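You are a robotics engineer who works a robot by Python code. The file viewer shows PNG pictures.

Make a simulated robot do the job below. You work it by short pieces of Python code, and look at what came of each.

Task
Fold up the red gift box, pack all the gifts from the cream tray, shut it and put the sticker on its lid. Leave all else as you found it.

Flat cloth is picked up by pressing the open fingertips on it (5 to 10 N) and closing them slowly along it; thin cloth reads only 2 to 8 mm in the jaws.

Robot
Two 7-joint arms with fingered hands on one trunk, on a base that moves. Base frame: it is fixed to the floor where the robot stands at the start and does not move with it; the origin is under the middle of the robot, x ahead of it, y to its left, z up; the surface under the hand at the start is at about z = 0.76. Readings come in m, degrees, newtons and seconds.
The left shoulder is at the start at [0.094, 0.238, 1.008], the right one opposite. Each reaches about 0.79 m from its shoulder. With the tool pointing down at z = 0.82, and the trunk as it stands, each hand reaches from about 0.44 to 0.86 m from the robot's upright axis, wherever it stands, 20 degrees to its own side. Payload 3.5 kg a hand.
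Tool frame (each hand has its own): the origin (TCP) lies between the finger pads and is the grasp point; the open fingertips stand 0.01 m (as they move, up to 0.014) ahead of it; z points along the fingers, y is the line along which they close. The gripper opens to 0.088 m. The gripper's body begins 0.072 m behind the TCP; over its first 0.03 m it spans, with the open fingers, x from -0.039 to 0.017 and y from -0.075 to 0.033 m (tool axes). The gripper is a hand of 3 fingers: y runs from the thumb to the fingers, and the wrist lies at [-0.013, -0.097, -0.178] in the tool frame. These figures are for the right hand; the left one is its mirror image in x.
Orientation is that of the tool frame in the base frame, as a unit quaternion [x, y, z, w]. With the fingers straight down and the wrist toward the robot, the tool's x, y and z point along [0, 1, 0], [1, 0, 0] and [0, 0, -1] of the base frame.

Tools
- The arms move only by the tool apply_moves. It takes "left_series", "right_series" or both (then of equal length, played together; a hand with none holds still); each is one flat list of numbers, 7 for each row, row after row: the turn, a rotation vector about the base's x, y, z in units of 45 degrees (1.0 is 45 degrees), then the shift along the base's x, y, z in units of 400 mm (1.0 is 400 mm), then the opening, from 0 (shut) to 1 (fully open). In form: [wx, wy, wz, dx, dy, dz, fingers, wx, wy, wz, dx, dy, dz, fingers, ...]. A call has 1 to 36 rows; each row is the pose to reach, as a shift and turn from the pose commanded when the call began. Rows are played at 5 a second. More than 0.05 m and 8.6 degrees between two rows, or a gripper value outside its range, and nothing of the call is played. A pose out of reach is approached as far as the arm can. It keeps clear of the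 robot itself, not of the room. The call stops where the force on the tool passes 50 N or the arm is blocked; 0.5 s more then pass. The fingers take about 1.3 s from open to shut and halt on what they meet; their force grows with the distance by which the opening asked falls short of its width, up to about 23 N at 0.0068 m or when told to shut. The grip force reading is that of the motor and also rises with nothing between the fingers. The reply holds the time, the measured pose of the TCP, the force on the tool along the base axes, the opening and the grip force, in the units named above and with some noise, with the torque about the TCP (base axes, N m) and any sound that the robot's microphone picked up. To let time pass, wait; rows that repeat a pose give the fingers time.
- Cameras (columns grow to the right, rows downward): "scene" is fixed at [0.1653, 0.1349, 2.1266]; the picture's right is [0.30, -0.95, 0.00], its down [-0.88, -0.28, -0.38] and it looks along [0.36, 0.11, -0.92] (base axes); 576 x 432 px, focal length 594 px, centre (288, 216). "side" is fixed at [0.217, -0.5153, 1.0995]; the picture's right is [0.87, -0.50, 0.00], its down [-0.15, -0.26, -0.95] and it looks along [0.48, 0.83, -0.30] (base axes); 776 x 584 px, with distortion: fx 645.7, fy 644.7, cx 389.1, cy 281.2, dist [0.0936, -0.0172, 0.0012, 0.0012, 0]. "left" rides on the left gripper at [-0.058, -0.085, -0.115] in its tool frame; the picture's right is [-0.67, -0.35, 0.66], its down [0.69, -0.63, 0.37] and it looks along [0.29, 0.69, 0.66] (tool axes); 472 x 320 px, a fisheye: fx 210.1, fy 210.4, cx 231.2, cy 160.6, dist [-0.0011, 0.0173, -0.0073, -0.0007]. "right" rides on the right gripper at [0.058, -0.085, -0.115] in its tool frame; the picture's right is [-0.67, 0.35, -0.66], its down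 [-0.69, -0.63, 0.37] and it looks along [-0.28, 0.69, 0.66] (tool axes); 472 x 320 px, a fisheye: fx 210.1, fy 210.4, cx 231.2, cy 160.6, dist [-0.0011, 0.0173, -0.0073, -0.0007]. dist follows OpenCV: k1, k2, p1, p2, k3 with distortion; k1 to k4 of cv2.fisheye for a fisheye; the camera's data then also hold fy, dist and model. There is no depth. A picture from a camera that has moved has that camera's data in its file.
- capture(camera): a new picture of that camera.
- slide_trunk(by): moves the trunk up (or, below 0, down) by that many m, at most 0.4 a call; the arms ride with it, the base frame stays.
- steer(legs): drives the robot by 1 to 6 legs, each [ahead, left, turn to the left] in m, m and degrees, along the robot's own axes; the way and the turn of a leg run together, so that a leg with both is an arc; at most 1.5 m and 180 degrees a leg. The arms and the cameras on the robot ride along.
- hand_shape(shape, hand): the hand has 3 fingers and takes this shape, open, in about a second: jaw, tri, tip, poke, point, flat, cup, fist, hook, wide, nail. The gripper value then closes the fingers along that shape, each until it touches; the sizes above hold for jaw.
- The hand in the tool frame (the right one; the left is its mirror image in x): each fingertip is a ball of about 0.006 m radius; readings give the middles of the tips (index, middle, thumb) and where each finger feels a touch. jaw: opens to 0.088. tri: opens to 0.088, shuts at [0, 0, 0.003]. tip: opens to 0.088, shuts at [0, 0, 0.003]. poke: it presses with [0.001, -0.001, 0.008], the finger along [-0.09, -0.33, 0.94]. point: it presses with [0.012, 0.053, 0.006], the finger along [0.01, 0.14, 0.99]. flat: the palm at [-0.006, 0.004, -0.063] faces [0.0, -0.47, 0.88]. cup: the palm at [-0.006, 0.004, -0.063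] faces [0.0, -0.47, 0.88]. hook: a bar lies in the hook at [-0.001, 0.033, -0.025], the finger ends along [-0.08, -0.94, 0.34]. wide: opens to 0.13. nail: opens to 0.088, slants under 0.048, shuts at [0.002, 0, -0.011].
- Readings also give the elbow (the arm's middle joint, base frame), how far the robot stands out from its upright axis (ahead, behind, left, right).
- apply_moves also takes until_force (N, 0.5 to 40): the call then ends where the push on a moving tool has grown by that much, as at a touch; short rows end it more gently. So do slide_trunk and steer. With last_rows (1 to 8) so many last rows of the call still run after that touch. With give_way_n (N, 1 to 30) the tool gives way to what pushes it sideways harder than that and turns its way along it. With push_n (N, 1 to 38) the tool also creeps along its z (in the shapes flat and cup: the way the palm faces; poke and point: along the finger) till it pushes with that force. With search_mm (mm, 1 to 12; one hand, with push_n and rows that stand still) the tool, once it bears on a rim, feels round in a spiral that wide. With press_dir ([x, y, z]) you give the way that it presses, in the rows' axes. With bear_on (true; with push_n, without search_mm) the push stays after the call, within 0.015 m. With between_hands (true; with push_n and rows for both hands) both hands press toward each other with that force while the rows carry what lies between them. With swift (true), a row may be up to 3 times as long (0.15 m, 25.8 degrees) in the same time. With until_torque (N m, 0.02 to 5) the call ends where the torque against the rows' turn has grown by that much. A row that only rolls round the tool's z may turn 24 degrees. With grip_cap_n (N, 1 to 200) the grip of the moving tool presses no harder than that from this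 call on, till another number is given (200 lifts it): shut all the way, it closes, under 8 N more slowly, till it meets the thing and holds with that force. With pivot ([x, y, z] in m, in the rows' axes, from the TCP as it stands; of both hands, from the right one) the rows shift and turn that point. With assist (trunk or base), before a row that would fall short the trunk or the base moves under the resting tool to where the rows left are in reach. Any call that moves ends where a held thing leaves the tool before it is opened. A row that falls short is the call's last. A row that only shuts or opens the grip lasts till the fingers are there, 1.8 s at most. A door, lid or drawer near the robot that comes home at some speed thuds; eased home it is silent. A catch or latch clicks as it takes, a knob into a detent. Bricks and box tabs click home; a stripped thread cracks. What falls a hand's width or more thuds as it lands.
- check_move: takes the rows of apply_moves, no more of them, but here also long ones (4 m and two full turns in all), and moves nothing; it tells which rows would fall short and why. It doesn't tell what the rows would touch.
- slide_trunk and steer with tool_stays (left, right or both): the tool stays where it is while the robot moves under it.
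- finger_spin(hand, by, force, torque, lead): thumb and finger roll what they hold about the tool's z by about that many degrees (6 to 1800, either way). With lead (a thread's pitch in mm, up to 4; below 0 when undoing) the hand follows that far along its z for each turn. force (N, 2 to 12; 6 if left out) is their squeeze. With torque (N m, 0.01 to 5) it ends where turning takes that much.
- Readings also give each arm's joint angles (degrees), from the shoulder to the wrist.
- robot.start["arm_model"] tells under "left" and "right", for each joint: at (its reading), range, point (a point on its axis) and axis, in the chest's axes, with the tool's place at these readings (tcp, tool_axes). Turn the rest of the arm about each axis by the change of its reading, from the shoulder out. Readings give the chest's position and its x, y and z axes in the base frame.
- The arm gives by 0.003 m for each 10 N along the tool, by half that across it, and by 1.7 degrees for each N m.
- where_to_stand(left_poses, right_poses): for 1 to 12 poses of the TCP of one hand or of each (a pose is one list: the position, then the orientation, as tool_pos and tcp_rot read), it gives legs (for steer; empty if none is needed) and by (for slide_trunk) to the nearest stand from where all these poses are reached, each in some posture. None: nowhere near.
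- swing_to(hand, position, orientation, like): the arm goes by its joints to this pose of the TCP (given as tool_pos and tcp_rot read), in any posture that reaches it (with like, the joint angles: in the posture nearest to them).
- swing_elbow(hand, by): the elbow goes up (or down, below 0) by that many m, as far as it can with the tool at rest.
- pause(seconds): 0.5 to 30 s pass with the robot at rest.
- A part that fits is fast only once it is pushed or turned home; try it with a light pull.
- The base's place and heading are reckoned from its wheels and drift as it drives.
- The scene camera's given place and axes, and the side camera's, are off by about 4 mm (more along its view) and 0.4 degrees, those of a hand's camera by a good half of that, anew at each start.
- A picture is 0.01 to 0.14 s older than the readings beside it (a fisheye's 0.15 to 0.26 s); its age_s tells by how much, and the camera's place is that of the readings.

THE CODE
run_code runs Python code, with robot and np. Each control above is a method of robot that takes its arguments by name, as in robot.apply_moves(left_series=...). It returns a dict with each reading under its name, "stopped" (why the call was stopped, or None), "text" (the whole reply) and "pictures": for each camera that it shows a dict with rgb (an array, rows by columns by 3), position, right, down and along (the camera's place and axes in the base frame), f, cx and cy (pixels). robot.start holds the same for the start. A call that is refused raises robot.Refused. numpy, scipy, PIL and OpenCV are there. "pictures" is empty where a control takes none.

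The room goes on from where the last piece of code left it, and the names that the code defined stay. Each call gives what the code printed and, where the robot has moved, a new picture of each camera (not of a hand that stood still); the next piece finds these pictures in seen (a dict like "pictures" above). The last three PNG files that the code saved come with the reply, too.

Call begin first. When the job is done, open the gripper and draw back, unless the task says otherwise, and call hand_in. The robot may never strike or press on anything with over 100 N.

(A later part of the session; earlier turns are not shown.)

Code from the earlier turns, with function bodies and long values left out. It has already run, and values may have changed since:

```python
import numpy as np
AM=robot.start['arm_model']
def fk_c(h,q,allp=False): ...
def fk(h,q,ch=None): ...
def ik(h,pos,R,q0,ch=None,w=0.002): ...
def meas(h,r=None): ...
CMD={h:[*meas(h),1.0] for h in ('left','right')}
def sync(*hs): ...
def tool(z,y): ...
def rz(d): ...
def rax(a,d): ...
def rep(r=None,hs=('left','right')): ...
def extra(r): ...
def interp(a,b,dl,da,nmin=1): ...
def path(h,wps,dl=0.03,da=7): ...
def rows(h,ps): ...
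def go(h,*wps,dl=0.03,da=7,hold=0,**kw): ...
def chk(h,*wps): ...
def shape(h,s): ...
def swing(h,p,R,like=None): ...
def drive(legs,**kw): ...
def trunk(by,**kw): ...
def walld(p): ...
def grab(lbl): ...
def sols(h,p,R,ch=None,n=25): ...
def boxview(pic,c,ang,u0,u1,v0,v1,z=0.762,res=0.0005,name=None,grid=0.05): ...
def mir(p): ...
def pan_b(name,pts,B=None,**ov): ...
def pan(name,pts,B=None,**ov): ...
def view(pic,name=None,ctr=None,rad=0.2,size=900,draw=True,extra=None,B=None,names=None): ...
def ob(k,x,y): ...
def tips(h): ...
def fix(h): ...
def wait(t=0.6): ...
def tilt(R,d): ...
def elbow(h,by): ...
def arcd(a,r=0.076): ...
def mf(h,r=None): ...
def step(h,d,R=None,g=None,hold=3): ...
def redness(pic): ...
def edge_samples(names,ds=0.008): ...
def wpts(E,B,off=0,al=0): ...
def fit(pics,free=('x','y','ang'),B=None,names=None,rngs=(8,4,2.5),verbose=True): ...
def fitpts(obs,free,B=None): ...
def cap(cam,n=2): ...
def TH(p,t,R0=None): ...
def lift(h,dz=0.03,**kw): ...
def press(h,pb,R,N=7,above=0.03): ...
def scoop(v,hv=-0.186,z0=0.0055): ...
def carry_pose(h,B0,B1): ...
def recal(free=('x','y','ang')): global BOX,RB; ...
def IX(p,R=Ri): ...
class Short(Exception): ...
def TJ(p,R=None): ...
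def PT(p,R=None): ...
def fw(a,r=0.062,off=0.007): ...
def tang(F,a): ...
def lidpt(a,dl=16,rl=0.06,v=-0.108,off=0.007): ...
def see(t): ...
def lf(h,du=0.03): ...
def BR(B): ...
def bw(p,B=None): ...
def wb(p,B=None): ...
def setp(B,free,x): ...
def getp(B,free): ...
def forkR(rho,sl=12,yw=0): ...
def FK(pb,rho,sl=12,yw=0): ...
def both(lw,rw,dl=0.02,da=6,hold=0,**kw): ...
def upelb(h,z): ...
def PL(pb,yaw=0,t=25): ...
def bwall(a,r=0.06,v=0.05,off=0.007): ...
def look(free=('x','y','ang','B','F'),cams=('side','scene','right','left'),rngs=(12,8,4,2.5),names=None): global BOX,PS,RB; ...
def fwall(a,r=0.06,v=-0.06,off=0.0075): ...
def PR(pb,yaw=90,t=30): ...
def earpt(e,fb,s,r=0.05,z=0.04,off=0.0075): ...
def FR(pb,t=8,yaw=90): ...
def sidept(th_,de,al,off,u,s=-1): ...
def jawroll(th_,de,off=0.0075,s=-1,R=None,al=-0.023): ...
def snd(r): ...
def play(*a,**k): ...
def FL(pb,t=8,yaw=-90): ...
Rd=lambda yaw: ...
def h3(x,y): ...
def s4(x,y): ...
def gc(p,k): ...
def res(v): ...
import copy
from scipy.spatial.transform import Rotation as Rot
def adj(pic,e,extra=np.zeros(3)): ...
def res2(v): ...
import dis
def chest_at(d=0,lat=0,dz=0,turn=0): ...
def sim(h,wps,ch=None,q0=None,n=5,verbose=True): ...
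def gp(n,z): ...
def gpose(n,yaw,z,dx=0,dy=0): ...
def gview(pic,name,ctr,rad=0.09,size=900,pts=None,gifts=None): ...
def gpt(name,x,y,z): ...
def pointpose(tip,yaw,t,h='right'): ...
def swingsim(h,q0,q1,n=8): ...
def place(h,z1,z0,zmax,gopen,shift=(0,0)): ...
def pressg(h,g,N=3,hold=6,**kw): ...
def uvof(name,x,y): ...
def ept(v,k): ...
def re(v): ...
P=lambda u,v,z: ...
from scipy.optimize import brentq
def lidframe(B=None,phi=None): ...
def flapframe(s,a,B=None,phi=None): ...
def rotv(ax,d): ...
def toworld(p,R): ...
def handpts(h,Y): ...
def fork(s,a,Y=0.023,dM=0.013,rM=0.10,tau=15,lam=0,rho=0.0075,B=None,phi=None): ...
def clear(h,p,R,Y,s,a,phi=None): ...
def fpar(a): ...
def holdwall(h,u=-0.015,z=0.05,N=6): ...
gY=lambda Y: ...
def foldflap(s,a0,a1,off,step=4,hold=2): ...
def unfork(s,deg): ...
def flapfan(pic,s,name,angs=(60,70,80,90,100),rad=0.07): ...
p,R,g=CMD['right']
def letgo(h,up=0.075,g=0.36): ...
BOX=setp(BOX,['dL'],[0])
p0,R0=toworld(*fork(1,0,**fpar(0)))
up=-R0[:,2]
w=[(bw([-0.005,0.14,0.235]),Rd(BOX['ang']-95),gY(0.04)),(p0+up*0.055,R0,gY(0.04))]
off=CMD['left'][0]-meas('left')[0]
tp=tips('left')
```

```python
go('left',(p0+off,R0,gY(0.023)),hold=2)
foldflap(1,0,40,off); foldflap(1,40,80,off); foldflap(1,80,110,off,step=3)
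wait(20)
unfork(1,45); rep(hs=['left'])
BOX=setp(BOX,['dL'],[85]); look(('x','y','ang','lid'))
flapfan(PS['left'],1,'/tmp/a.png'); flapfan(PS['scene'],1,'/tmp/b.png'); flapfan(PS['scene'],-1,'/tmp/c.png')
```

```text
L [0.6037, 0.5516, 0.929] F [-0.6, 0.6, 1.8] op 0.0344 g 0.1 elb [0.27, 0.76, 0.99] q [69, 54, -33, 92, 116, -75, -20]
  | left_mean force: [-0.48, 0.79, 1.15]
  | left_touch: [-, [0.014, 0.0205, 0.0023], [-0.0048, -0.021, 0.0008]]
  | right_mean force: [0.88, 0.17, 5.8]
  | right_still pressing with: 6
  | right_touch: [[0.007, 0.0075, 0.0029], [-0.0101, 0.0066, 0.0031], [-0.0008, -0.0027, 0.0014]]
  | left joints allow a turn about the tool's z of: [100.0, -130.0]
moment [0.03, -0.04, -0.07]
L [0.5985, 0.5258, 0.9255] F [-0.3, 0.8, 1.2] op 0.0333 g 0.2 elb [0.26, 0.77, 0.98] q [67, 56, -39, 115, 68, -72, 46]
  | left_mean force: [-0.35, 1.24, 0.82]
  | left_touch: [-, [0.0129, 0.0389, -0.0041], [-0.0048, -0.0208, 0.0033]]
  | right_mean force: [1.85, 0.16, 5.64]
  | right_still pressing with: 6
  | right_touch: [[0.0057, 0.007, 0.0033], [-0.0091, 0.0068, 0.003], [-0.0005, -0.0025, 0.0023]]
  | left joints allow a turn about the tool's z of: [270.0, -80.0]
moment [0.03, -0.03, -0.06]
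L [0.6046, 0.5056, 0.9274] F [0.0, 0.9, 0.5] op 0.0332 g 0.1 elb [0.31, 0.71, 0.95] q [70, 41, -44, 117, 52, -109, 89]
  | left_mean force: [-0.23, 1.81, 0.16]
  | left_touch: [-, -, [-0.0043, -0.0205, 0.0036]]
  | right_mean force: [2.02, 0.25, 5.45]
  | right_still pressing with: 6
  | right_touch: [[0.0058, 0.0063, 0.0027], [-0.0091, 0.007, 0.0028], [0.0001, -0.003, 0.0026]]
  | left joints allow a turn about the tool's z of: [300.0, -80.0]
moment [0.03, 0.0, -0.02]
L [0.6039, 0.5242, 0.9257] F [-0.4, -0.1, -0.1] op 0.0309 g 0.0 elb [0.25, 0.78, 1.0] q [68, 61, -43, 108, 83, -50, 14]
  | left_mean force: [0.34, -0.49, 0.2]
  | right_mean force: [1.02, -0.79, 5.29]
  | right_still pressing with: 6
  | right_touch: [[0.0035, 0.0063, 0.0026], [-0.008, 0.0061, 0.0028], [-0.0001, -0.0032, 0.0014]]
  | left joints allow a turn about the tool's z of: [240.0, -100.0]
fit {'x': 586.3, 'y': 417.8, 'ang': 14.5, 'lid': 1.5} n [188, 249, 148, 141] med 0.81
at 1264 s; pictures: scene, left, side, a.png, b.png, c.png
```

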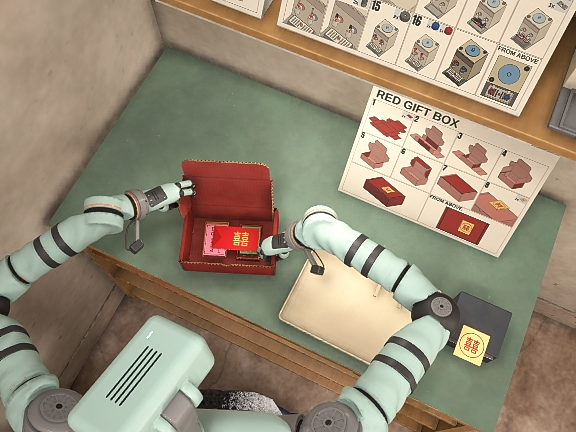

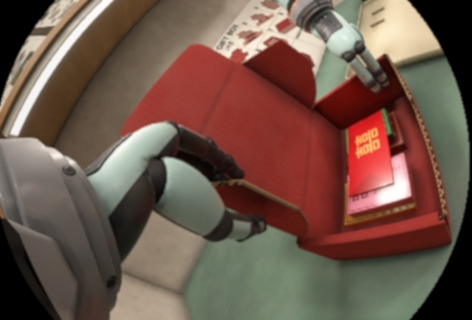

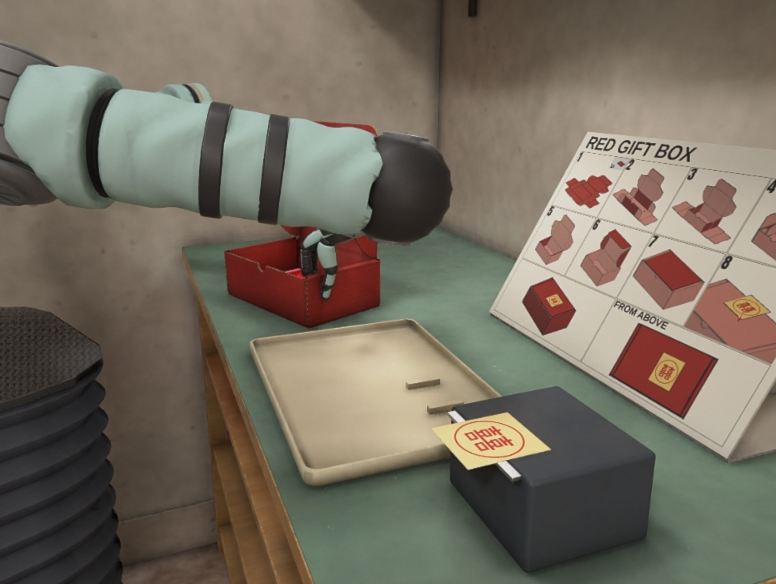

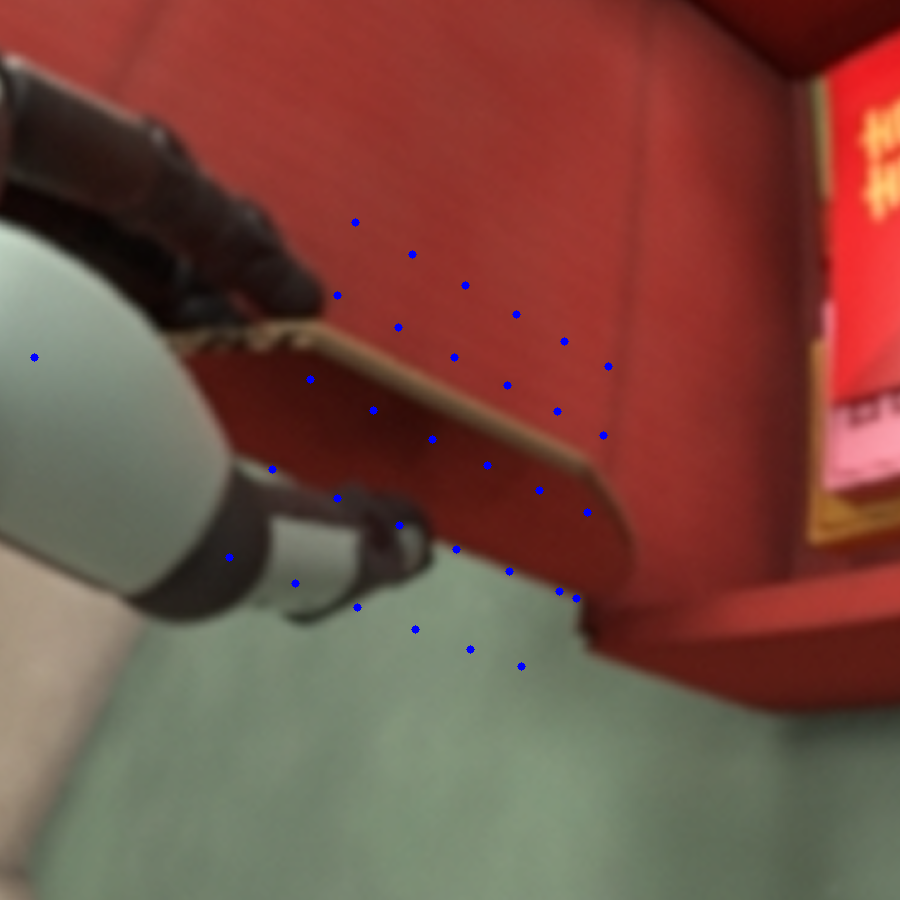

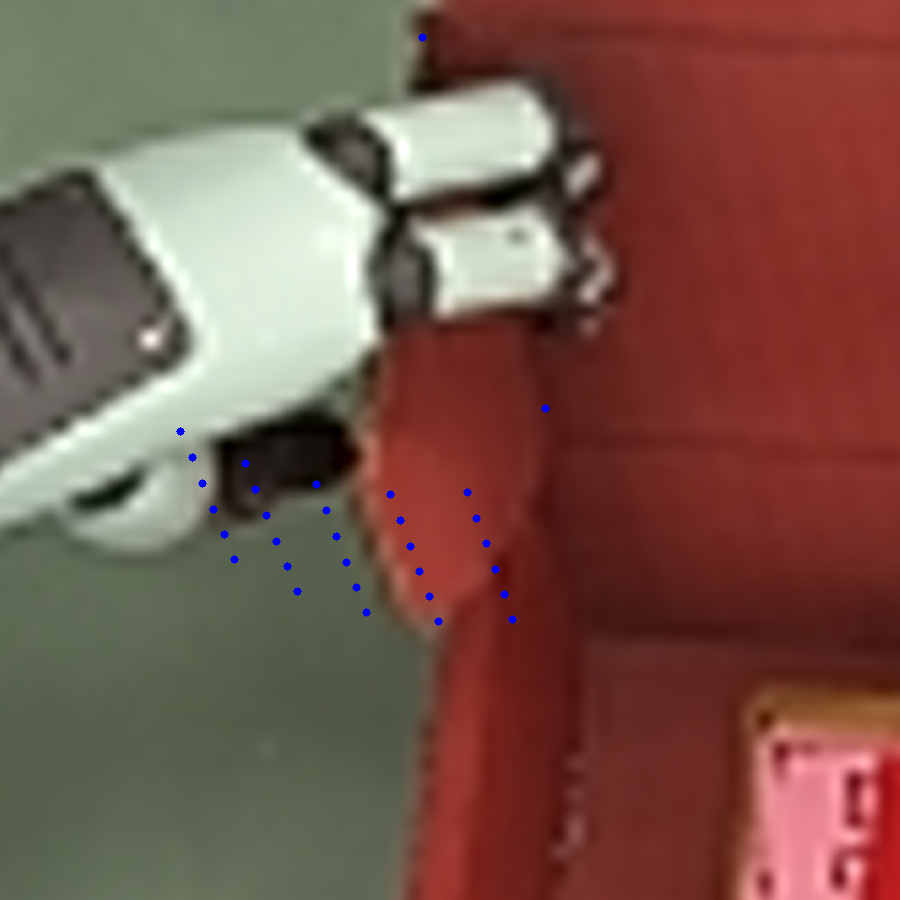

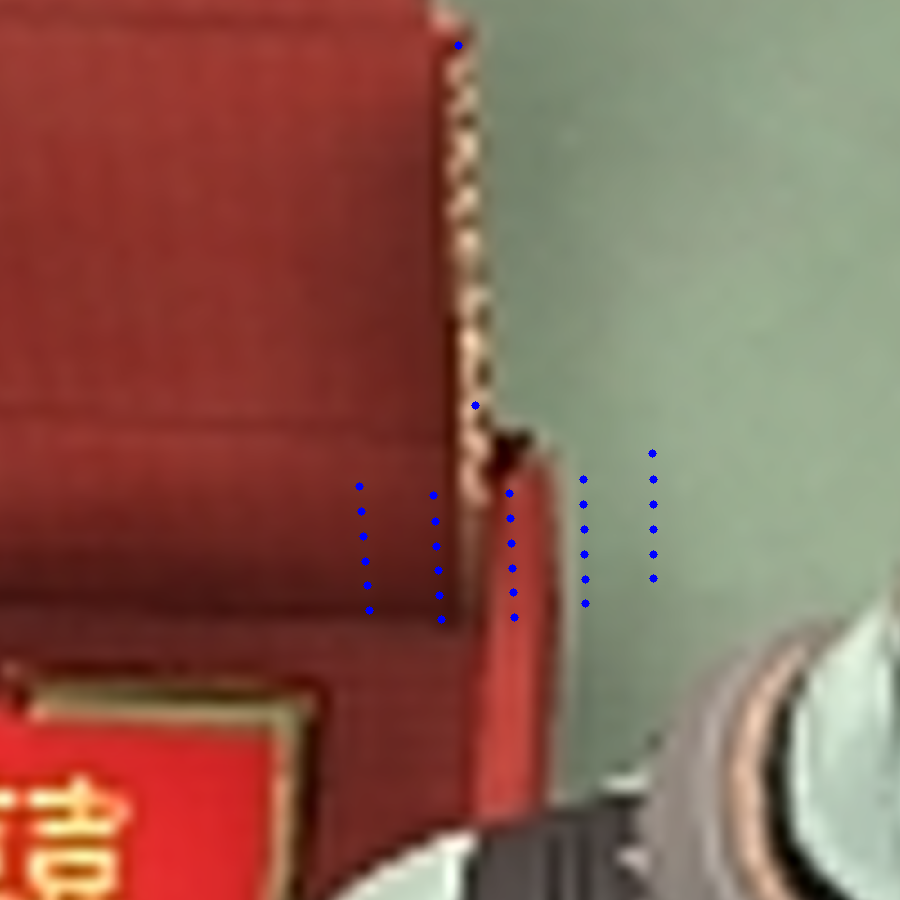

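```python
p,R,g=CMD['left']
go('left',(p-R[:,2]*0.06,R,g),dl=0.015); rep(hs=['left'])
def tuckframe(t,se,vc=0.0,phi=None):
    H,e,n=lidframe(None,phi); t=np.radians(t)
    return H+e*0.135+np.array([0,vc,0]),np.array([0,se,0.]),e*np.cos(t)+n*np.sin(t),n*np.cos(t)-e*np.sin(t)
def tfork(h,t,se,tau,inner='F',Y=0.032,d0=0.018,vc=0.0,lam=0,rho=0.0075,phi=None):
    sx=1 if h=='right' else -1
    O,e,d,m=tuckframe(t,se,vc,phi); Fs=[np.array([-0.009*sx,Y,0.003]),np.array([0.005*sx,Y,0.003])]; T=np.array([0,-Y,0.003])
    L=rotv(np.cross(e,d),tau)@rotv(np.cross(e,m),lam); sg=1 if inner=='F' else -1
    def Rof(ps):
        y=sg*(-d*np.cos(np.radians(ps))+m*np.sin(np.radians(ps))); z=-e
        return L@np.column_stack([np.cross(y,z),y,z])
    f=lambda q:min(sg*(Rof(q)@(F-T))@m for F in Fs)-2*rho
    R=Rof(brentq(f,-40,80)); F=min(Fs,key=lambda F:sg*(R@F)@m)
    I=F if inner=='F' else T
    return O+d*d0+m*rho-R@I,R
from matplotlib.path import Path
```

```text
L [0.581, 0.533, 0.9805] F [0.9, -0.4, -0.9] op 0.0309 g 0.1 elb [0.23, 0.8, 1.04] q [72, 67, -40, 113, 91, -54, 18]
  | right_still pressing with: 6
  | right_touch: [[0.0044, 0.0065, 0.0025], [-0.0085, 0.0072, 0.0025], [-0.0003, -0.0028, 0.002]]
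  | left joints allow a turn about the tool's z of: [250.0, -100.0]
Traceback (most recent call last):
  File "code160", line 17, in <module>
    from matplotlib.path import Path
ModuleNotFoundError: No module named 'matplotlib'
at 1265 s; pictures: scene, left, side
```

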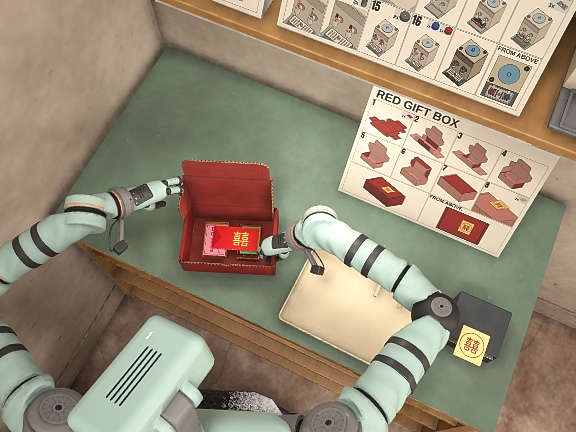

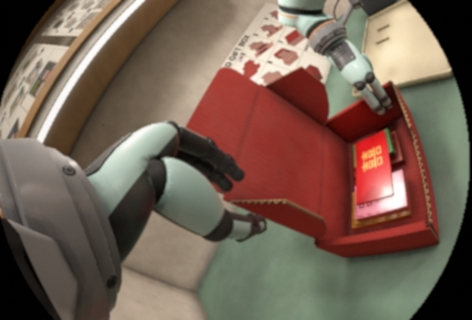

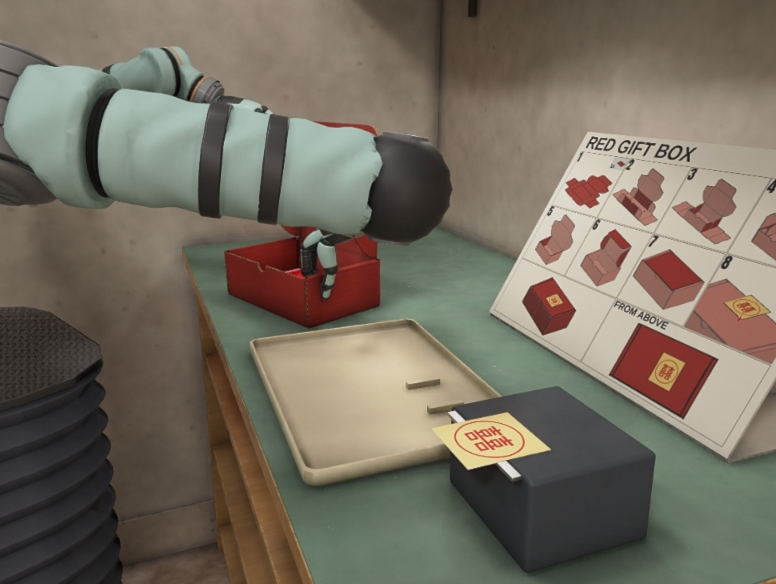

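```python
import cv2
def polydist(q,poly): return max(0.0,-cv2.pointPolygonTest((np.array(poly)*1000).astype(np.float32),(float(q[0]*1000),float(q[1]*1000)),True)/1000)
FLP=[(0.1285,0),(0.1065,0.065),(0.0615,0.065),(0.0275,0.043),(0.0095,0.021),(0.0035,0)]
def panels(t,phi=None,aL=85,aR=85):
    H,e,n=lidframe(None,phi); v=np.array([0,1.,0]); u=np.array([1.,0,0]); z=np.array([0,0,1.]); P={}
    P['lid']=(H,e,v,[(0,-.097),(.135,-.097),(.135,.097),(0,.097)])
    O,_,d,m=tuckframe(t,1,0,phi); P['tuck']=(O,d,v,[(0,-.093),(.0675,-.093),(.0675,.093),(0,.093)])
    for s,a in ((1,aL),(-1,aR)):
        O,e2,d,m=flapframe(s,a,None,phi); P['d%+d'%s]=(O,e2,d,FLP)
        P['s%+d'%s]=(v*s*0.1055,u,z,[(-.07,0),(.07,0),(.07,.074),(-.07,.074)])
    P['F']=(-u*0.07,v,z,[(-.11,0),(.11,0),(.11,.073),(-.11,.073)])
    P['B']=(u*0.072,v,z,[(-.11,0),(.11,0),(.11,.073),(-.11,.073)])
    P['table']=(z*0,u,v,[(-.15,-.5),(.5,-.5),(.5,.5),(-.15,.5)])
    return P
def dense(h,Y):
    hp=handpts(h,Y); out=list(hp)
    for a,b in [(0,1),(1,2),(2,3),(4,5),(5,6),(6,7),(8,9),(9,10),(10,11)]:
        for f in (0.33,0.67): out.append((hp[a][0]*(1-f)+hp[b][0]*f,hp[a][1]*(1-f)+hp[b][1]*f))
    return out
def clear2(pts,p,R,P):
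    res={}
    for k,(O,a,b,poly) in P.items():
        n=np.cross(a,b); best=(9,None)
        for i,(q,r) in enumerate(pts):
            X=p+R@q-O; dd=np.hypot(X@n,polydist((X@a,X@b),poly))-r-(0.005 if k[0]=='s' else 0.0012)
            if dd<best[0]: best=(dd,i)
        res[k]=(int(round(best[0]*1000)),best[1])
    return res
rng=np.random.default_rng(0)
def findpath(h,poses,seeds,ch=None):
    rg=np.array(AM[h]['range']); out=[]
    for q0 in seeds:
        q,e,ea=ik(h,poses[0][0],poses[0][1],np.array(q0,float),ch)
        if e>0.001: continue
        o=sim(h,poses[1:],ch,q0=q,n=2,verbose=False); Q=np.array([q]+[x[0] for x in o]); em=max(x[1] for x in o)
        mg=np.minimum(Q-rg[:,0],rg[:,1]-Q).min()
        out.append((round(em*1000,1),round(mg),np.round(Q[0]).astype(int),np.round(Q[-1]).astype(int),np.round(min(x[2][2] for x in o),2),np.round(max(x[2][1] for x in o),2)))
    return out
seeds=[[80,50,-45,90,a,b,c] for a,b,c in [(120,-80,-20),(70,-80,100),(-60,80,130),(-120,80,-60),(0,60,0)]]
for h in ('left','right'):
    for se in (1,-1):
        for inner,tau,Y,d0 in (('F',55,0.034,0.018),('T',55,0.034,0.018),('T',0,0.015,0.027)):
            vc={('F',55):se*0.03,('T',55):se*0.03,('T',0):se*0.078}[(inner,tau)]
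            ps=[tfork(h,t,se,tau,inner,Y,d0,vc) for t in (0,25,50,75,100)]
            cl=clear2(dense(h,Y),*ps[-1],panels(100))
            print(h,se,inner,tau,{k:v for k,v in cl.items() if v[0]<10})
            for o in findpath(h,[toworld(*x) for x in ps],seeds):
                if o[0]<2 and o[1]>4: print('    ',o)
```

```text
left 1 F 55 {'lid': (9, 4), 'tuck': (-4, 21)}
left 1 T 55 {'lid': (9, 8), 'tuck': (-6, 33), 'd+1': (-3, 13)}
     (np.float64(0.0), 31, array([ 82,  37, -35,  67, 133, -70, -18]), array([  43,   17,   -9,   98,  116,  -54, -129]), np.float64(0.81), np.float64(0.71))
     (np.float64(0.0), 34, array([ 79,  32, -25,  67, 126, -77, -13]), array([  42,   11,   -4,   98,  112,  -62, -125]), np.float64(0.81), np.float64(0.69))
     (np.float64(0.0), 41, array([ 87,  43, -47,  67, -71,  63, 122]), array([ 46,  29, -21,  98, -73,  40,  20]), np.float64(0.84), np.float64(0.74))
     (np.float64(0.0), 41, array([112,  50, -99,  68,  -8,  49,  94]), array([ 53,  41, -36,  99, -38,  27,   2]), np.float64(0.89), np.float64(0.76))
left 1 T 0 {'tuck': (0, 0), 'd+1': (-7, 30)}
left -1 F 55 {'lid': (9, 4), 'tuck': (-5, 27)}
left -1 T 55 {'lid': (9, 8), 'tuck': (-6, 11), 'd-1': (-4, 13)}
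left -1 T 0 {'tuck': (0, 8), 'd-1': (-7, 30)}
right 1 F 55 {'lid': (9, 4), 'tuck': (-5, 27)}
right 1 T 55 {'lid': (9, 8), 'tuck': (-6, 11), 'd+1': (-4, 13)}
right 1 T 0 {'tuck': (0, 8), 'd+1': (-7, 30)}
right -1 F 55 {'lid': (9, 4), 'tuck': (-4, 21)}
right -1 T 55 {'lid': (9, 8), 'tuck': (-6, 33), 'd-1': (-3, 13)}
     (np.float64(0.0), 32, array([ 82,  38, -35,  68, 132, -69, -17]), array([  43,   17,  -11,   99,  114,  -52, -129]), np.float64(0.81), np.float64(0.06))
     (np.float64(0.0), 34, array([ 79,  32, -24,  68, 124, -77, -12]), array([  42,   11,   -5,   99,  110,  -60, -125]), np.float64(0.81), np.float64(0.08))
     (np.float64(0.0), 41, array([ 87,  43, -47,  68, -72,  61, 124]), array([ 46,  29, -22,  99, -73,  37,  22]), np.float64(0.84), np.float64(0.02))
     (np.float64(0.0), 40, array([ 113,   50, -100,   69,   -6,   47,   94]), array([ 53,  41, -37,  99, -39,  25,   4]), np.float64(0.89), np.float64(-0.0))
right -1 T 0 {'tuck': (0, 0), 'd-1': (-7, 30)}
at 1265 s; pictures: none, as the robot has not moved
```

```python
def handpts(h,Y):
    sx=1 if h=='right' else -1; P=[]
    for x in (0.005,-0.009):
        P+=[((x,Y,0.003),0.006),((x,Y+0.010,-0.006),0.0065),((x*1.2,0.024+0.73*Y,-0.03),0.0075),((x*1.5,0.03,-0.062),0.010)]
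    P+=[((0,-Y,0.003),0.006),((0,-Y*0.8-0.006,-0.011),0.0075),((0,-0.02-0.37*Y,-0.035),0.009),((0.002,-0.024,-0.06),0.012)]
    P+=[((-0.003,0.0,-0.082),0.022),((-0.011,-0.047,-0.105),0.034),((-0.013,-0.097,-0.178),0.052),((0.058,-0.085,-0.115),0.02)]
    return [(np.array([p[0]*sx,p[1],p[2]]),r) for p,r in P]
h='left'; se=1
for tau in (45,55,65):
  for lam in (0,10,18):
    for vc in (0.05,0.02,-0.01):
        Y=0.036/np.cos(np.radians(tau))/2+0.002
        p,R=tfork(h,100,se,tau,'T',Y,0.018,vc,lam); O,e,d,m=tuckframe(100,se,vc)
        pts=dense(h,Y); cl=clear2(pts,p,R,panels(100))
        F=[(p+R@pts[i][0]-O) for i in (0,4)]
        if min(v[0] for v in cl.values())>=-1: print(tau,lam,vc,round(Y,3),{k:v for k,v in cl.items() if v[0]<14},'F d',[round(f@d,3) for f in F],'v',[round(f@e+vc,3) for f in F],'m',[round(f@m,3) for f in F])
```

```text
45 18 0.05 0.027 {'lid': (9, 8), 'tuck': (0, 8), 'd+1': (-1, 11), 's+1': (7, 15)} F d [np.float64(0.059), np.float64(0.058)] v [np.float64(0.016), np.float64(0.023)] m [np.float64(-0.008), np.float64(-0.02)]
55 10 0.05 0.033 {'lid': (9, 8), 'tuck': (0, 8), 'd+1': (0, 13)} F d [np.float64(0.058), np.float64(0.057)] v [np.float64(-0.002), np.float64(0.003)] m [np.float64(-0.008), np.float64(-0.021)]
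55 10 -0.01 0.033 {'lid': (9, 8), 'tuck': (0, 13), 'd+1': (11, 13)} F d [np.float64(0.058), np.float64(0.057)] v [np.float64(-0.062), np.float64(-0.057)] m [np.float64(-0.008), np.float64(-0.021)]
55 18 -0.01 0.033 {'lid': (9, 8), 'tuck': (0, 17), 'd+1': (5, 14), 's+1': (2, 14)} F d [np.float64(0.059), np.float64(0.06)] v [np.float64(-0.061), np.float64(-0.055)] m [np.float64(-0.008), np.float64(-0.02)]
65 10 0.05 0.045 {'lid': (9, 8), 'tuck': (0, 8), 'd+1': (10, 13), 's+1': (6, 15)} F d [np.float64(0.058), np.float64(0.058)] v [np.float64(-0.029), np.float64(-0.025)] m [np.float64(-0.008), np.float64(-0.021)]
65 10 0.02 0.045 {'lid': (9, 8), 'tuck': (0, 8), 's+1': (8, 15)} F d [np.float64(0.058), np.float64(0.058)] v [np.float64(-0.059), np.float64(-0.055)] m [np.float64(-0.008), np.float64(-0.021)]
65 10 -0.01 0.045 {'lid': (9, 8), 'tuck': (0, 8)} F d [np.float64(0.058), np.float64(0.058)] v [np.float64(-0.089), np.float64(-0.085)] m [np.float64(-0.008), np.float64(-0.021)]
65 18 0.02 0.045 {'lid': (9, 8), 'tuck': (0, 17), 's+1': (3, 15), 'F': (8, 14)} F d [np.float64(0.06), np.float64(0.062)] v [np.float64(-0.058), np.float64(-0.053)] m [np.float64(-0.008), np.float64(-0.02)]
at 1265 s; pictures: none, as the robot has not moved
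```

```python
look(('x','y','ang','lid'))
TK=dict(tau=60,inner='T',Y=0.037,d0=0.019,vc=0.005,lam=8)
def TF_(t,**kw):
    k=dict(TK); k.update(kw); return tfork('left',t,1,**k)
for t in (0,50,95): print(t,{k:v for k,v in clear2(dense('left',0.037),*TF_(t),panels(t)).items() if v[0]<20})
for d0 in (0.09,0.06,0.04,0.019): print(d0,{k:v for k,v in clear2(dense('left',0.037),*TF_(0,d0=d0,rho=0.015,lam=14),panels(0)).items() if v[0]<20})
g=gY(0.037)
pA=toworld(*TF_(0,d0=0.09,rho=0.015,lam=14))
w=[(bw([0.02,0.13,0.30]),CMD['left'][1],g),(*pA,g)]
path=w+[(*toworld(*TF_(0,rho=0.015,lam=14)),g)]+[(*toworld(*TF_(t)),g) for t in (0,25,50,75,95)]
print(chk('left',*path)); sim('left',[(a,b) for a,b,c in path]);
```

```text
fit {'x': 585.1, 'y': 418.3, 'ang': 14.4, 'lid': 1.1} n [186, 256, 144, 174] med 0.74
0 {'lid': (13, 8), 'tuck': (0, 0)}
50 {'lid': (13, 8), 'tuck': (0, 0)}
95 {'lid': (11, 8), 'tuck': (0, 8), 'd+1': (17, 13), 's+1': (18, 15)}
0.09 {}
0.06 {'tuck': (8, 8)}
0.04 {'tuck': (8, 8)}
0.019 {'lid': (17, 8), 'tuck': (8, 0)}
Traceback (most recent call last):
  File "code163", line 11, in <module>
    print(chk('left',*path)); sim('left',[(a,b) for a,b,c in path]);
          ~~~^^^^^^^^^^^^^^
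TypeError: 'list' object is not callable
at 1265 s; pictures: none, as the robot has not moved
```

```python
PTH=path
users=[k for k,v in globals().items() if hasattr(v,'__code__') and 'path' in v.__code__.co_names]
print(users)
for f in (chk,go,both):
    print(f.__name__); dis.dis(f)
```

```text
AD_FAST                3 (hold)
              BINARY_OP                5 (*)
              BINARY_OP                0 (+)
              BUILD_MAP                1
              DICT_MERGE               1
              LOAD_FAST                5 (kw)
              DICT_MERGE               1
              CALL_FUNCTION_EX         1
              RETURN_VALUE
both
  --           MAKE_CELL                4 (hold)
               MAKE_CELL                9 (n)

   2           RESUME                   0

   3           LOAD_GLOBAL              1 (path + NULL)
               LOAD_CONST               1 ('left')
               LOAD_FAST_LOAD_FAST      2 (lw, dl)
               LOAD_FAST                3 (da)
               CALL                     4
               STORE_FAST               6 (a)
               LOAD_GLOBAL              1 (path + NULL)
               LOAD_CONST               2 ('right')
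               LOAD_FAST_LOAD_FAST     18 (rw, dl)
               LOAD_FAST                3 (da)
               CALL                     4
               STORE_FAST               7 (b)
               LOAD_GLOBAL              3 (max + NULL)
               LOAD_GLOBAL              5 (len + NULL)
               LOAD_FAST                6 (a)
               CALL                     1
               LOAD_GLOBAL              5 (len + NULL)
               LOAD_FAST                7 (b)
               CALL                     1
               CALL                     2
               STORE_DEREF              9 (n)

   4           LOAD_FAST                4 (hold)
               LOAD_FAST                9 (n)
               BUILD_TUPLE              2
               LOAD_CONST               3 (<code object rs at 0x5591fa3fd350, file "code43", line 4>)
               MAKE_FUNCTION
               SET_FUNCTION_ATTRIBUTE   8 (closure)
               STORE_FAST               8 (rs)

  10           LOAD_GLOBAL              7 (play + NULL)
               LOAD_CONST               5 (())
               LOAD_FAST                8 (rs)
               PUSH_NULL
               LOAD_CONST               1 ('left')
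               LOAD_FAST                6 (a)
               CALL                     2
               LOAD_FAST                8 (rs)
               PUSH_NULL
               LOAD_CONST               2 ('right')
               LOAD_FAST                7 (b)
               CALL                     2
               LOAD_CONST               4 (('left', 'right'))
               BUILD_CONST_KEY_MAP      2
               LOAD_FAST                5 (kw)
               DICT_MERGE               1
               CALL_FUNCTION_EX         1
               RETURN_VALUE

Disassembly of <code object rs at 0x5591fa3fd350, file "code43", line 4>:
  --           COPY_FREE_VARS           2

   4           RESUME                   0

   5           LOAD_GLOBAL              1 (tuple + NULL)
               LOAD_GLOBAL              2 (CMD)
               LOAD_FAST                0 (h)
               BINARY_SUBSCR
               CALL                     1
               BUILD_LIST               1
               LOAD_FAST                1 (p)
               BINARY_OP                0 (+)
               STORE_FAST               1 (p)
               BUILD_LIST               0
               STORE_FAST               2 (out)

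   6           LOAD_GLOBAL              4 (np)
               LOAD_ATTR                7 (arange + NULL|self)
               LOAD_CONST               1 (1)
               LOAD_DEREF               9 (n)
               LOAD_CONST               1 (1)
               BINARY_OP                0 (+)
               CALL                     2
               LOAD_DEREF               9 (n)
               BINARY_OP               11 (/)
               LOAD_GLOBAL              9 (len + NULL)
               LOAD_FAST                1 (p)
               CALL                     1
               LOAD_CONST               1 (1)
               BINARY_OP               10 (-)
               BINARY_OP                5 (*)
               GET_ITER
       L1:     FOR_ITER               200 (to L2)
               STORE_FAST               3 (s)

   7           LOAD_GLOBAL             11 (min + NULL)
               LOAD_GLOBAL             13 (int + NULL)
               LOAD_FAST                3 (s)
               CALL                     1
               LOAD_GLOBAL              9 (len + NULL)
               LOAD_FAST                1 (p)
               CALL                     1
               LOAD_CONST               2 (2)
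               BINARY_OP               10 (-)
               CALL                     2
               STORE_FAST_LOAD_FAST    67 (i, s)
               LOAD_FAST                4 (i)
               BINARY_OP               10 (-)
               STORE_FAST_LOAD_FAST    81 (f, p)
               LOAD_FAST                4 (i)
               BINARY_SUBSCR
               LOAD_FAST_LOAD_FAST     20 (p, i)
               LOAD_CONST               1 (1)
               BINARY_OP                0 (+)
               BINARY_SUBSCR
               STORE_FAST_STORE_FAST  118 (B_, A)

   8           LOAD_FAST                2 (out)
               LOAD_ATTR               15 (append + NULL|self)
               LOAD_FAST                6 (A)
               LOAD_CONST               3 (0)
               BINARY_SUBSCR
               LOAD_FAST                7 (B_)
               LOAD_CONST               3 (0)
               BINARY_SUBSCR
               LOAD_FAST                6 (A)
               LOAD_CONST               3 (0)
               BINARY_SUBSCR
               BINARY_OP               10 (-)
               LOAD_FAST                5 (f)
               BINARY_OP                5 (*)
               BINARY_OP                0 (+)
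               LOAD_GLOBAL             16 (Rot)
               LOAD_ATTR               19 (from_rotvec + NULL|self)
               LOAD_GLOBAL             16 (Rot)
               LOAD_ATTR               21 (from_matrix + NULL|self)
               LOAD_FAST                7 (B_)
               LOAD_CONST               1 (1)
               BINARY_SUBSCR
               LOAD_FAST                6 (A)
               LOAD_CONST               1 (1)
               BINARY_SUBSCR
               LOAD_ATTR               22 (T)
               BINARY_OP                4 (@)
               CALL                     1
               LOAD_ATTR               25 (as_rotvec + NULL|self)
               CALL                     0
               LOAD_FAST                5 (f)
               BINARY_OP                5 (*)
               CALL                     1
               LOAD_ATTR               27 (as_matrix + NULL|self)
               CALL                     0
               LOAD_FAST                6 (A)
               LOAD_CONST               1 (1)
               BINARY_SUBSCR
               BINARY_OP                4 (@)
               LOAD_FAST                6 (A)
               LOAD_CONST               2 (2)
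               BINARY_SUBSCR
               LOAD_FAST                7 (B_)
               LOAD_CONST               2 (2)
               BINARY_SUBSCR
               LOAD_FAST                6 (A)
               LOAD_CONST               2 (2)
               BINARY_SUBSCR
               BINARY_OP               10 (-)
               LOAD_FAST                5 (f)
               BINARY_OP                5 (*)
               BINARY_OP                0 (+)
               BUILD_TUPLE              3
               CALL                     1
               POP_TOP
               JUMP_BACKWARD          202 (to L1)

   6   L2:     END_FOR
               POP_TOP

   9           LOAD_FAST_LOAD_FAST     34 (out, out)
               LOAD_CONST               4 (-1)
               BINARY_SUBSCR
               BUILD_LIST               1
               LOAD_DEREF               8 (hold)
               BINARY_OP                5 (*)
               BINARY_OP                0 (+)
               RETURN_VALUE
at 1265 s; pictures: none, as the robot has not moved
```

```python
print(users)
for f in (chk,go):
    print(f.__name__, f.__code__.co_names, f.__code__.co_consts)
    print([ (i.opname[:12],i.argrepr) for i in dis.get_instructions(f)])
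```

```text
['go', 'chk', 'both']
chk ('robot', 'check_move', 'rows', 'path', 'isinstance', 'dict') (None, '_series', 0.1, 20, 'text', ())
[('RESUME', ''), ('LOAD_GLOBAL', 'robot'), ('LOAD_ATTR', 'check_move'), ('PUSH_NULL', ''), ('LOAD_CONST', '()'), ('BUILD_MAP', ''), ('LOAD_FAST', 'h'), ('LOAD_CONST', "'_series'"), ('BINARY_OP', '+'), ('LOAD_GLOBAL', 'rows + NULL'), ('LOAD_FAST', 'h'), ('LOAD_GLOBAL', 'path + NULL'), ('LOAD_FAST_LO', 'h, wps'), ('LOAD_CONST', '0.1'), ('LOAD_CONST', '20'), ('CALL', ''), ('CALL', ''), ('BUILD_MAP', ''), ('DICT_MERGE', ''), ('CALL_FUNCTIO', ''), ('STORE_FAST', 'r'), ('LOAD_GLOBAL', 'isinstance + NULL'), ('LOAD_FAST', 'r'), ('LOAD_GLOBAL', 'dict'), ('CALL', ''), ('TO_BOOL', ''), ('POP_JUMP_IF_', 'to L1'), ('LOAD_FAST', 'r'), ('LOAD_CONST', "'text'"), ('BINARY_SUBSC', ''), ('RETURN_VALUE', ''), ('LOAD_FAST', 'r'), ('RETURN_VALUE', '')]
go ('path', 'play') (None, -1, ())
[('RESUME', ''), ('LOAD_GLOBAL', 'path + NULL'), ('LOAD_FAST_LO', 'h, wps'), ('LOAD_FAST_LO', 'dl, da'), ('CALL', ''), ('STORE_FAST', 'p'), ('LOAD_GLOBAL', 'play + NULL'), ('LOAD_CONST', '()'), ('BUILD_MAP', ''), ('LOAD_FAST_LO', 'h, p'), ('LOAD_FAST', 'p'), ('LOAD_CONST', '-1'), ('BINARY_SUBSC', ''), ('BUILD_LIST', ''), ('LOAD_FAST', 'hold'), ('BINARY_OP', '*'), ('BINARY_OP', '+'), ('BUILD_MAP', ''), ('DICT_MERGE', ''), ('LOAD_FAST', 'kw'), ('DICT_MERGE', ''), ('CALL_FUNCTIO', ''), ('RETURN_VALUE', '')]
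at 1265 s; pictures: none, as the robot has not moved
```

```python
def path(h,wps,dl=0.03,da=7):
    p0,R0,g0=CMD[h]; p0=np.array(p0,float); out=[]
    for p,R,g in wps:
        p=p0 if p is None else np.array(p,float); R=R0 if R is None else R; g=g0 if g is None else g
        rv=Rot.from_matrix(R@R0.T).as_rotvec()
        n=max(1,int(np.ceil(np.linalg.norm(p-p0)/dl-1e-6)),int(np.ceil(np.degrees(np.linalg.norm(rv))/da-1e-6)))
        for f in np.arange(1,n+1)/n: out.append((p0+(p-p0)*f,Rot.from_rotvec(rv*f).as_matrix()@R0,float(g0+(g-g0)*f)))
        p0,R0,g0=p,R,g
    return out
print(chk('left',*PTH)); sim('left',[(a,b) for a,b,c in PTH]);
```

```text
every row is in reach
left fingertips at the last pose, as now bent (base frame): [[0.629, 0.381, 0.969], [0.627, 0.385, 0.982], [0.641, 0.425, 0.962]]
   [ 80  72 -37 109 106 -61  16] err 0.0 mm elb [0.23 0.8  1.08]
   [ 91  43 -42  82 105 -56  12] err 0.0 mm elb [0.35 0.7  1.06]
   [ 82  43 -43  86  99 -50   9] err 0.0 mm elb [0.33 0.71 1.02]
   [ 84  36 -37  73 119 -64 -14] err 0.0 mm elb [0.35 0.68 1.01]
   [ 73  39 -34  92  99 -49 -25] err 0.0 mm elb [0.32 0.7  0.97]
   [ 62  37 -31 103  82 -36 -44] err 0.0 mm elb [0.29 0.71 0.92]
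   [ 53  34 -31 105  91 -22 -90] err 0.0 mm elb [0.26 0.7  0.88]
   [  43   18  -18   99  115  -37 -139] err 0.0 mm elb [0.24 0.63 0.82]
at 1265 s; pictures: scene, side
```

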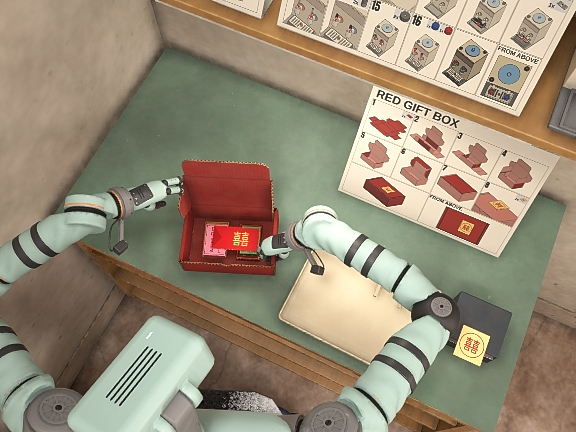

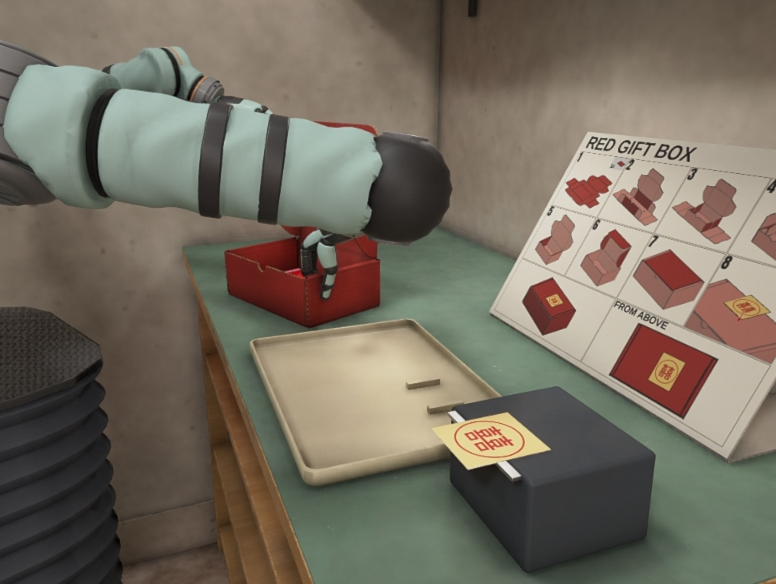

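```python
g=gY(0.037)
go('left',(bw([0.02,0.13,0.31]),CMD['left'][1],g),(*pA,g),dl=0.025,da=6,hold=2); fix('left'); rep(hs=['left'])
off=CMD['left'][0]-meas('left')[0]; print(off); print([wb(t) for t in tips('left')])
pB,RB_=toworld(*TF_(0,rho=0.015,lam=14))
r=go('left',(pB+off,RB_,g),dl=0.006,until_force=2); rep(hs=['left']); print([wb(t) for t in tips('left')])
look(('x','y','ang','lid','tuck'))
view(PS['left'],'/tmp/a.png',ctr=pB,rad=0.1,extra=list(tips('left')))
view(PS['scene'],'/tmp/b.png',ctr=pB,rad=0.15,extra=list(tips('left')))
```

```text
L [0.6764, 0.4224, 1.0797] F [0.6, -0.6, 0.9] op 0.0621 g 0.1 elb [0.35, 0.7, 1.06] q [91, 43, -42, 82, 105, -57, 12]
  | right_still pressing with: 6
  | right_touch: [[0.0047, 0.0069, 0.003], [-0.0087, 0.0066, 0.0028], [-0.0007, -0.0022, 0.0023]]
  | left joints allow a turn about the tool's z of: [60.0, -150.0]
[-0.0011 -0.0012  0.0012]
[array([ 0.1043, -0.0495,  0.335 ]), array([ 0.1159, -0.0428,  0.3336]), array([0.0721, 0.0082, 0.2971])]
L [0.6738, 0.4199, 1.0111] F [0.3, -0.7, 0.4] op 0.0621 g 0.0 elb [0.33, 0.71, 1.02] q [83, 42, -42, 86, 98, -51, 10]
  | right_still pressing with: 6
  | right_touch: [[0.0045, 0.0067, 0.0032], [-0.0096, 0.0074, 0.0031], [-0.0004, -0.0016, 0.0024]]
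  | left joints allow a turn about the tool's z of: [80.0, -120.0]
[array([ 0.1013, -0.0512,  0.2664]), array([ 0.1129, -0.0444,  0.265 ]), array([0.0689, 0.0063, 0.2285])]
fit {'x': 584.9, 'y': 417.9, 'ang': 14.1, 'lid': -0.7, 'tuck': 5.1} n [196, 232, 148, 49] med 0.86
at 1272 s; pictures: scene, left, side, a.png, b.png
```

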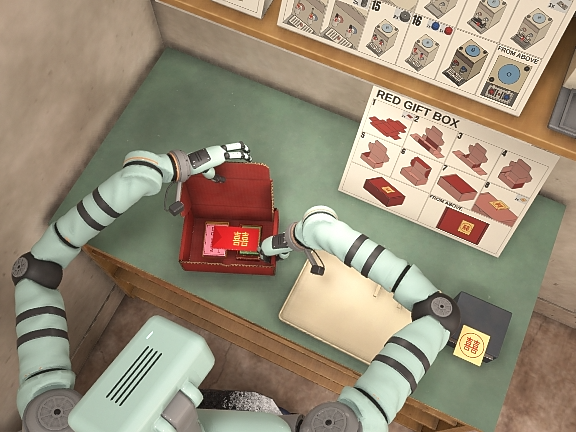

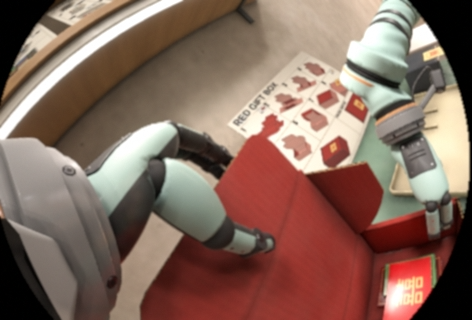

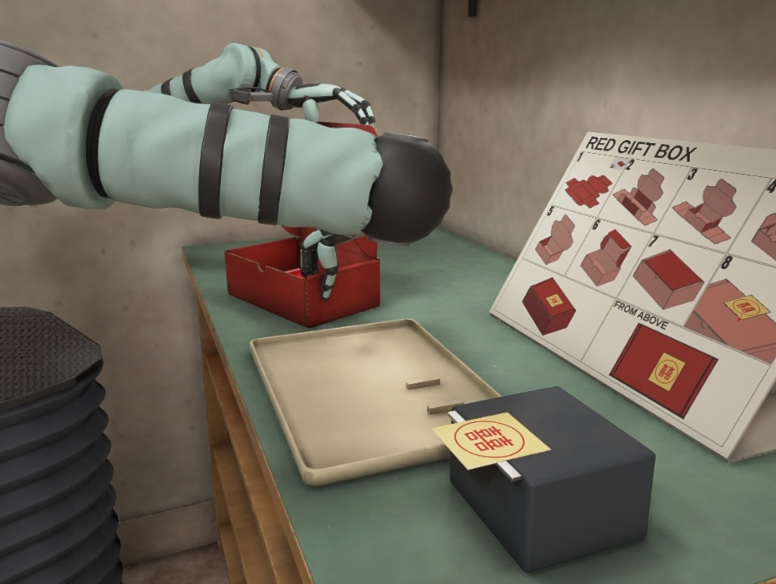

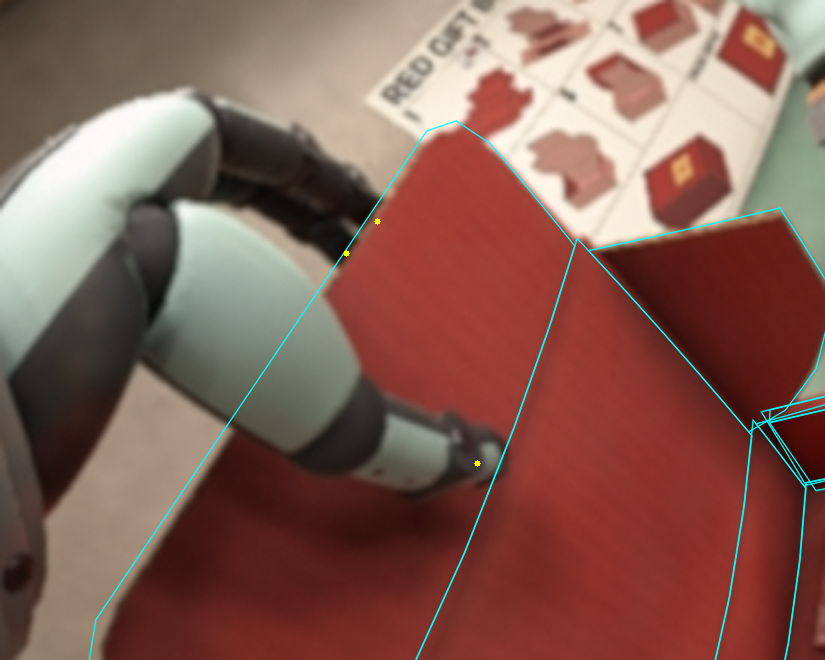

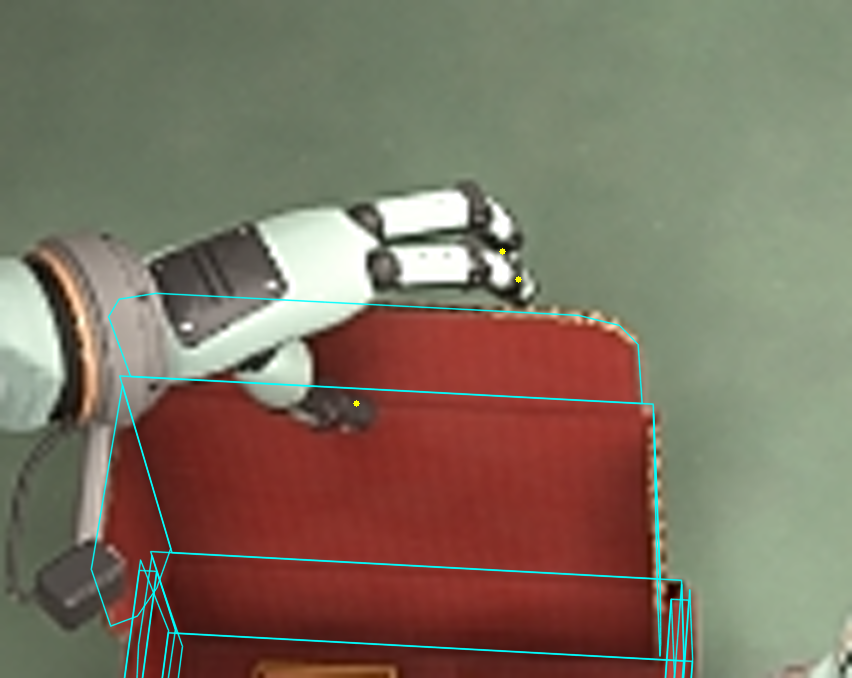

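```python
BOX=setp(BOX,['lid','tuck'],[0.7,0]); TK['d0']=0.016
def foldtuck(t0,t1,step=4,hold=2):
    n=max(1,int(np.ceil(abs(t1-t0)/step))); w=[]
    for t in np.linspace(t0,t1,n+1)[1:]:
        p,R=toworld(*TF_(t)); w.append((p+off,R,g))
    r=go('left',*w,dl=0.02,da=8,hold=hold); rep(hs=['left']); print('moment',r['left_moment']); return r
p,R=toworld(*TF_(0)); go('left',(p+off,R,g),da=3,hold=1); rep(hs=['left'])
foldtuck(0,45)
B_keep=copy.deepcopy(BOX)
BOX=setp(BOX,['tuck'],[42]); look(('x','y','ang','lid','tuck'),rngs=(12,8,4,2.5))
view(PS['left'],'/tmp/a.png',ctr=CMD['left'][0],rad=0.1)
view(PS['scene'],'/tmp/b.png',ctr=CMD['left'][0],rad=0.15)
```

```text
L [0.6747, 0.4142, 1.0071] F [0.3, 0.5, 0.7] op 0.0658 g 3.0 elb [0.35, 0.68, 1.01] q [84, 36, -38, 73, 120, -64, -13]
  | left_touch: [[-0.0111, 0.0366, -0.0101], -, [0.0046, -0.0375, 0.0045]]
  | right_still pressing with: 6
  | right_touch: [[0.0049, 0.007, 0.003], [-0.0104, 0.0073, 0.0029], [0.0005, -0.0029, 0.0018]]
  | left joints allow a turn about the tool's z of: [50.0, -160.0]
L [0.6477, 0.4083, 1.0005] F [-2.1, -1.7, 3.7] op 0.0605 g 0.4 elb [0.3, 0.71, 0.94] q [66, 38, -32, 101, 85, -38, -37]
  | left_mean force: [-1.59, -0.4, 4.22]
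  | left_touch: [[-0.0088, 0.04, -0.013], -, [-0.0001, -0.035, 0.0047]]
  | right_mean force: [0.19, 0.36, 5.56]
  | right_still pressing with: 6
  | right_touch: [[0.005, 0.007, 0.0028], [-0.0096, 0.0075, 0.0029], [0.0005, -0.0036, 0.0015]]
  | left joints allow a turn about the tool's z of: [320.0, -70.0]
moment [-0.28, 0.18, 0.09]
fit {'x': 586.4, 'y': 418.3, 'ang': 14.2, 'lid': 4.2, 'tuck': 36.6} n [187, 246, 149, 31] med 0.85
at 1277 s; pictures: scene, left, side, a.png, b.png
```

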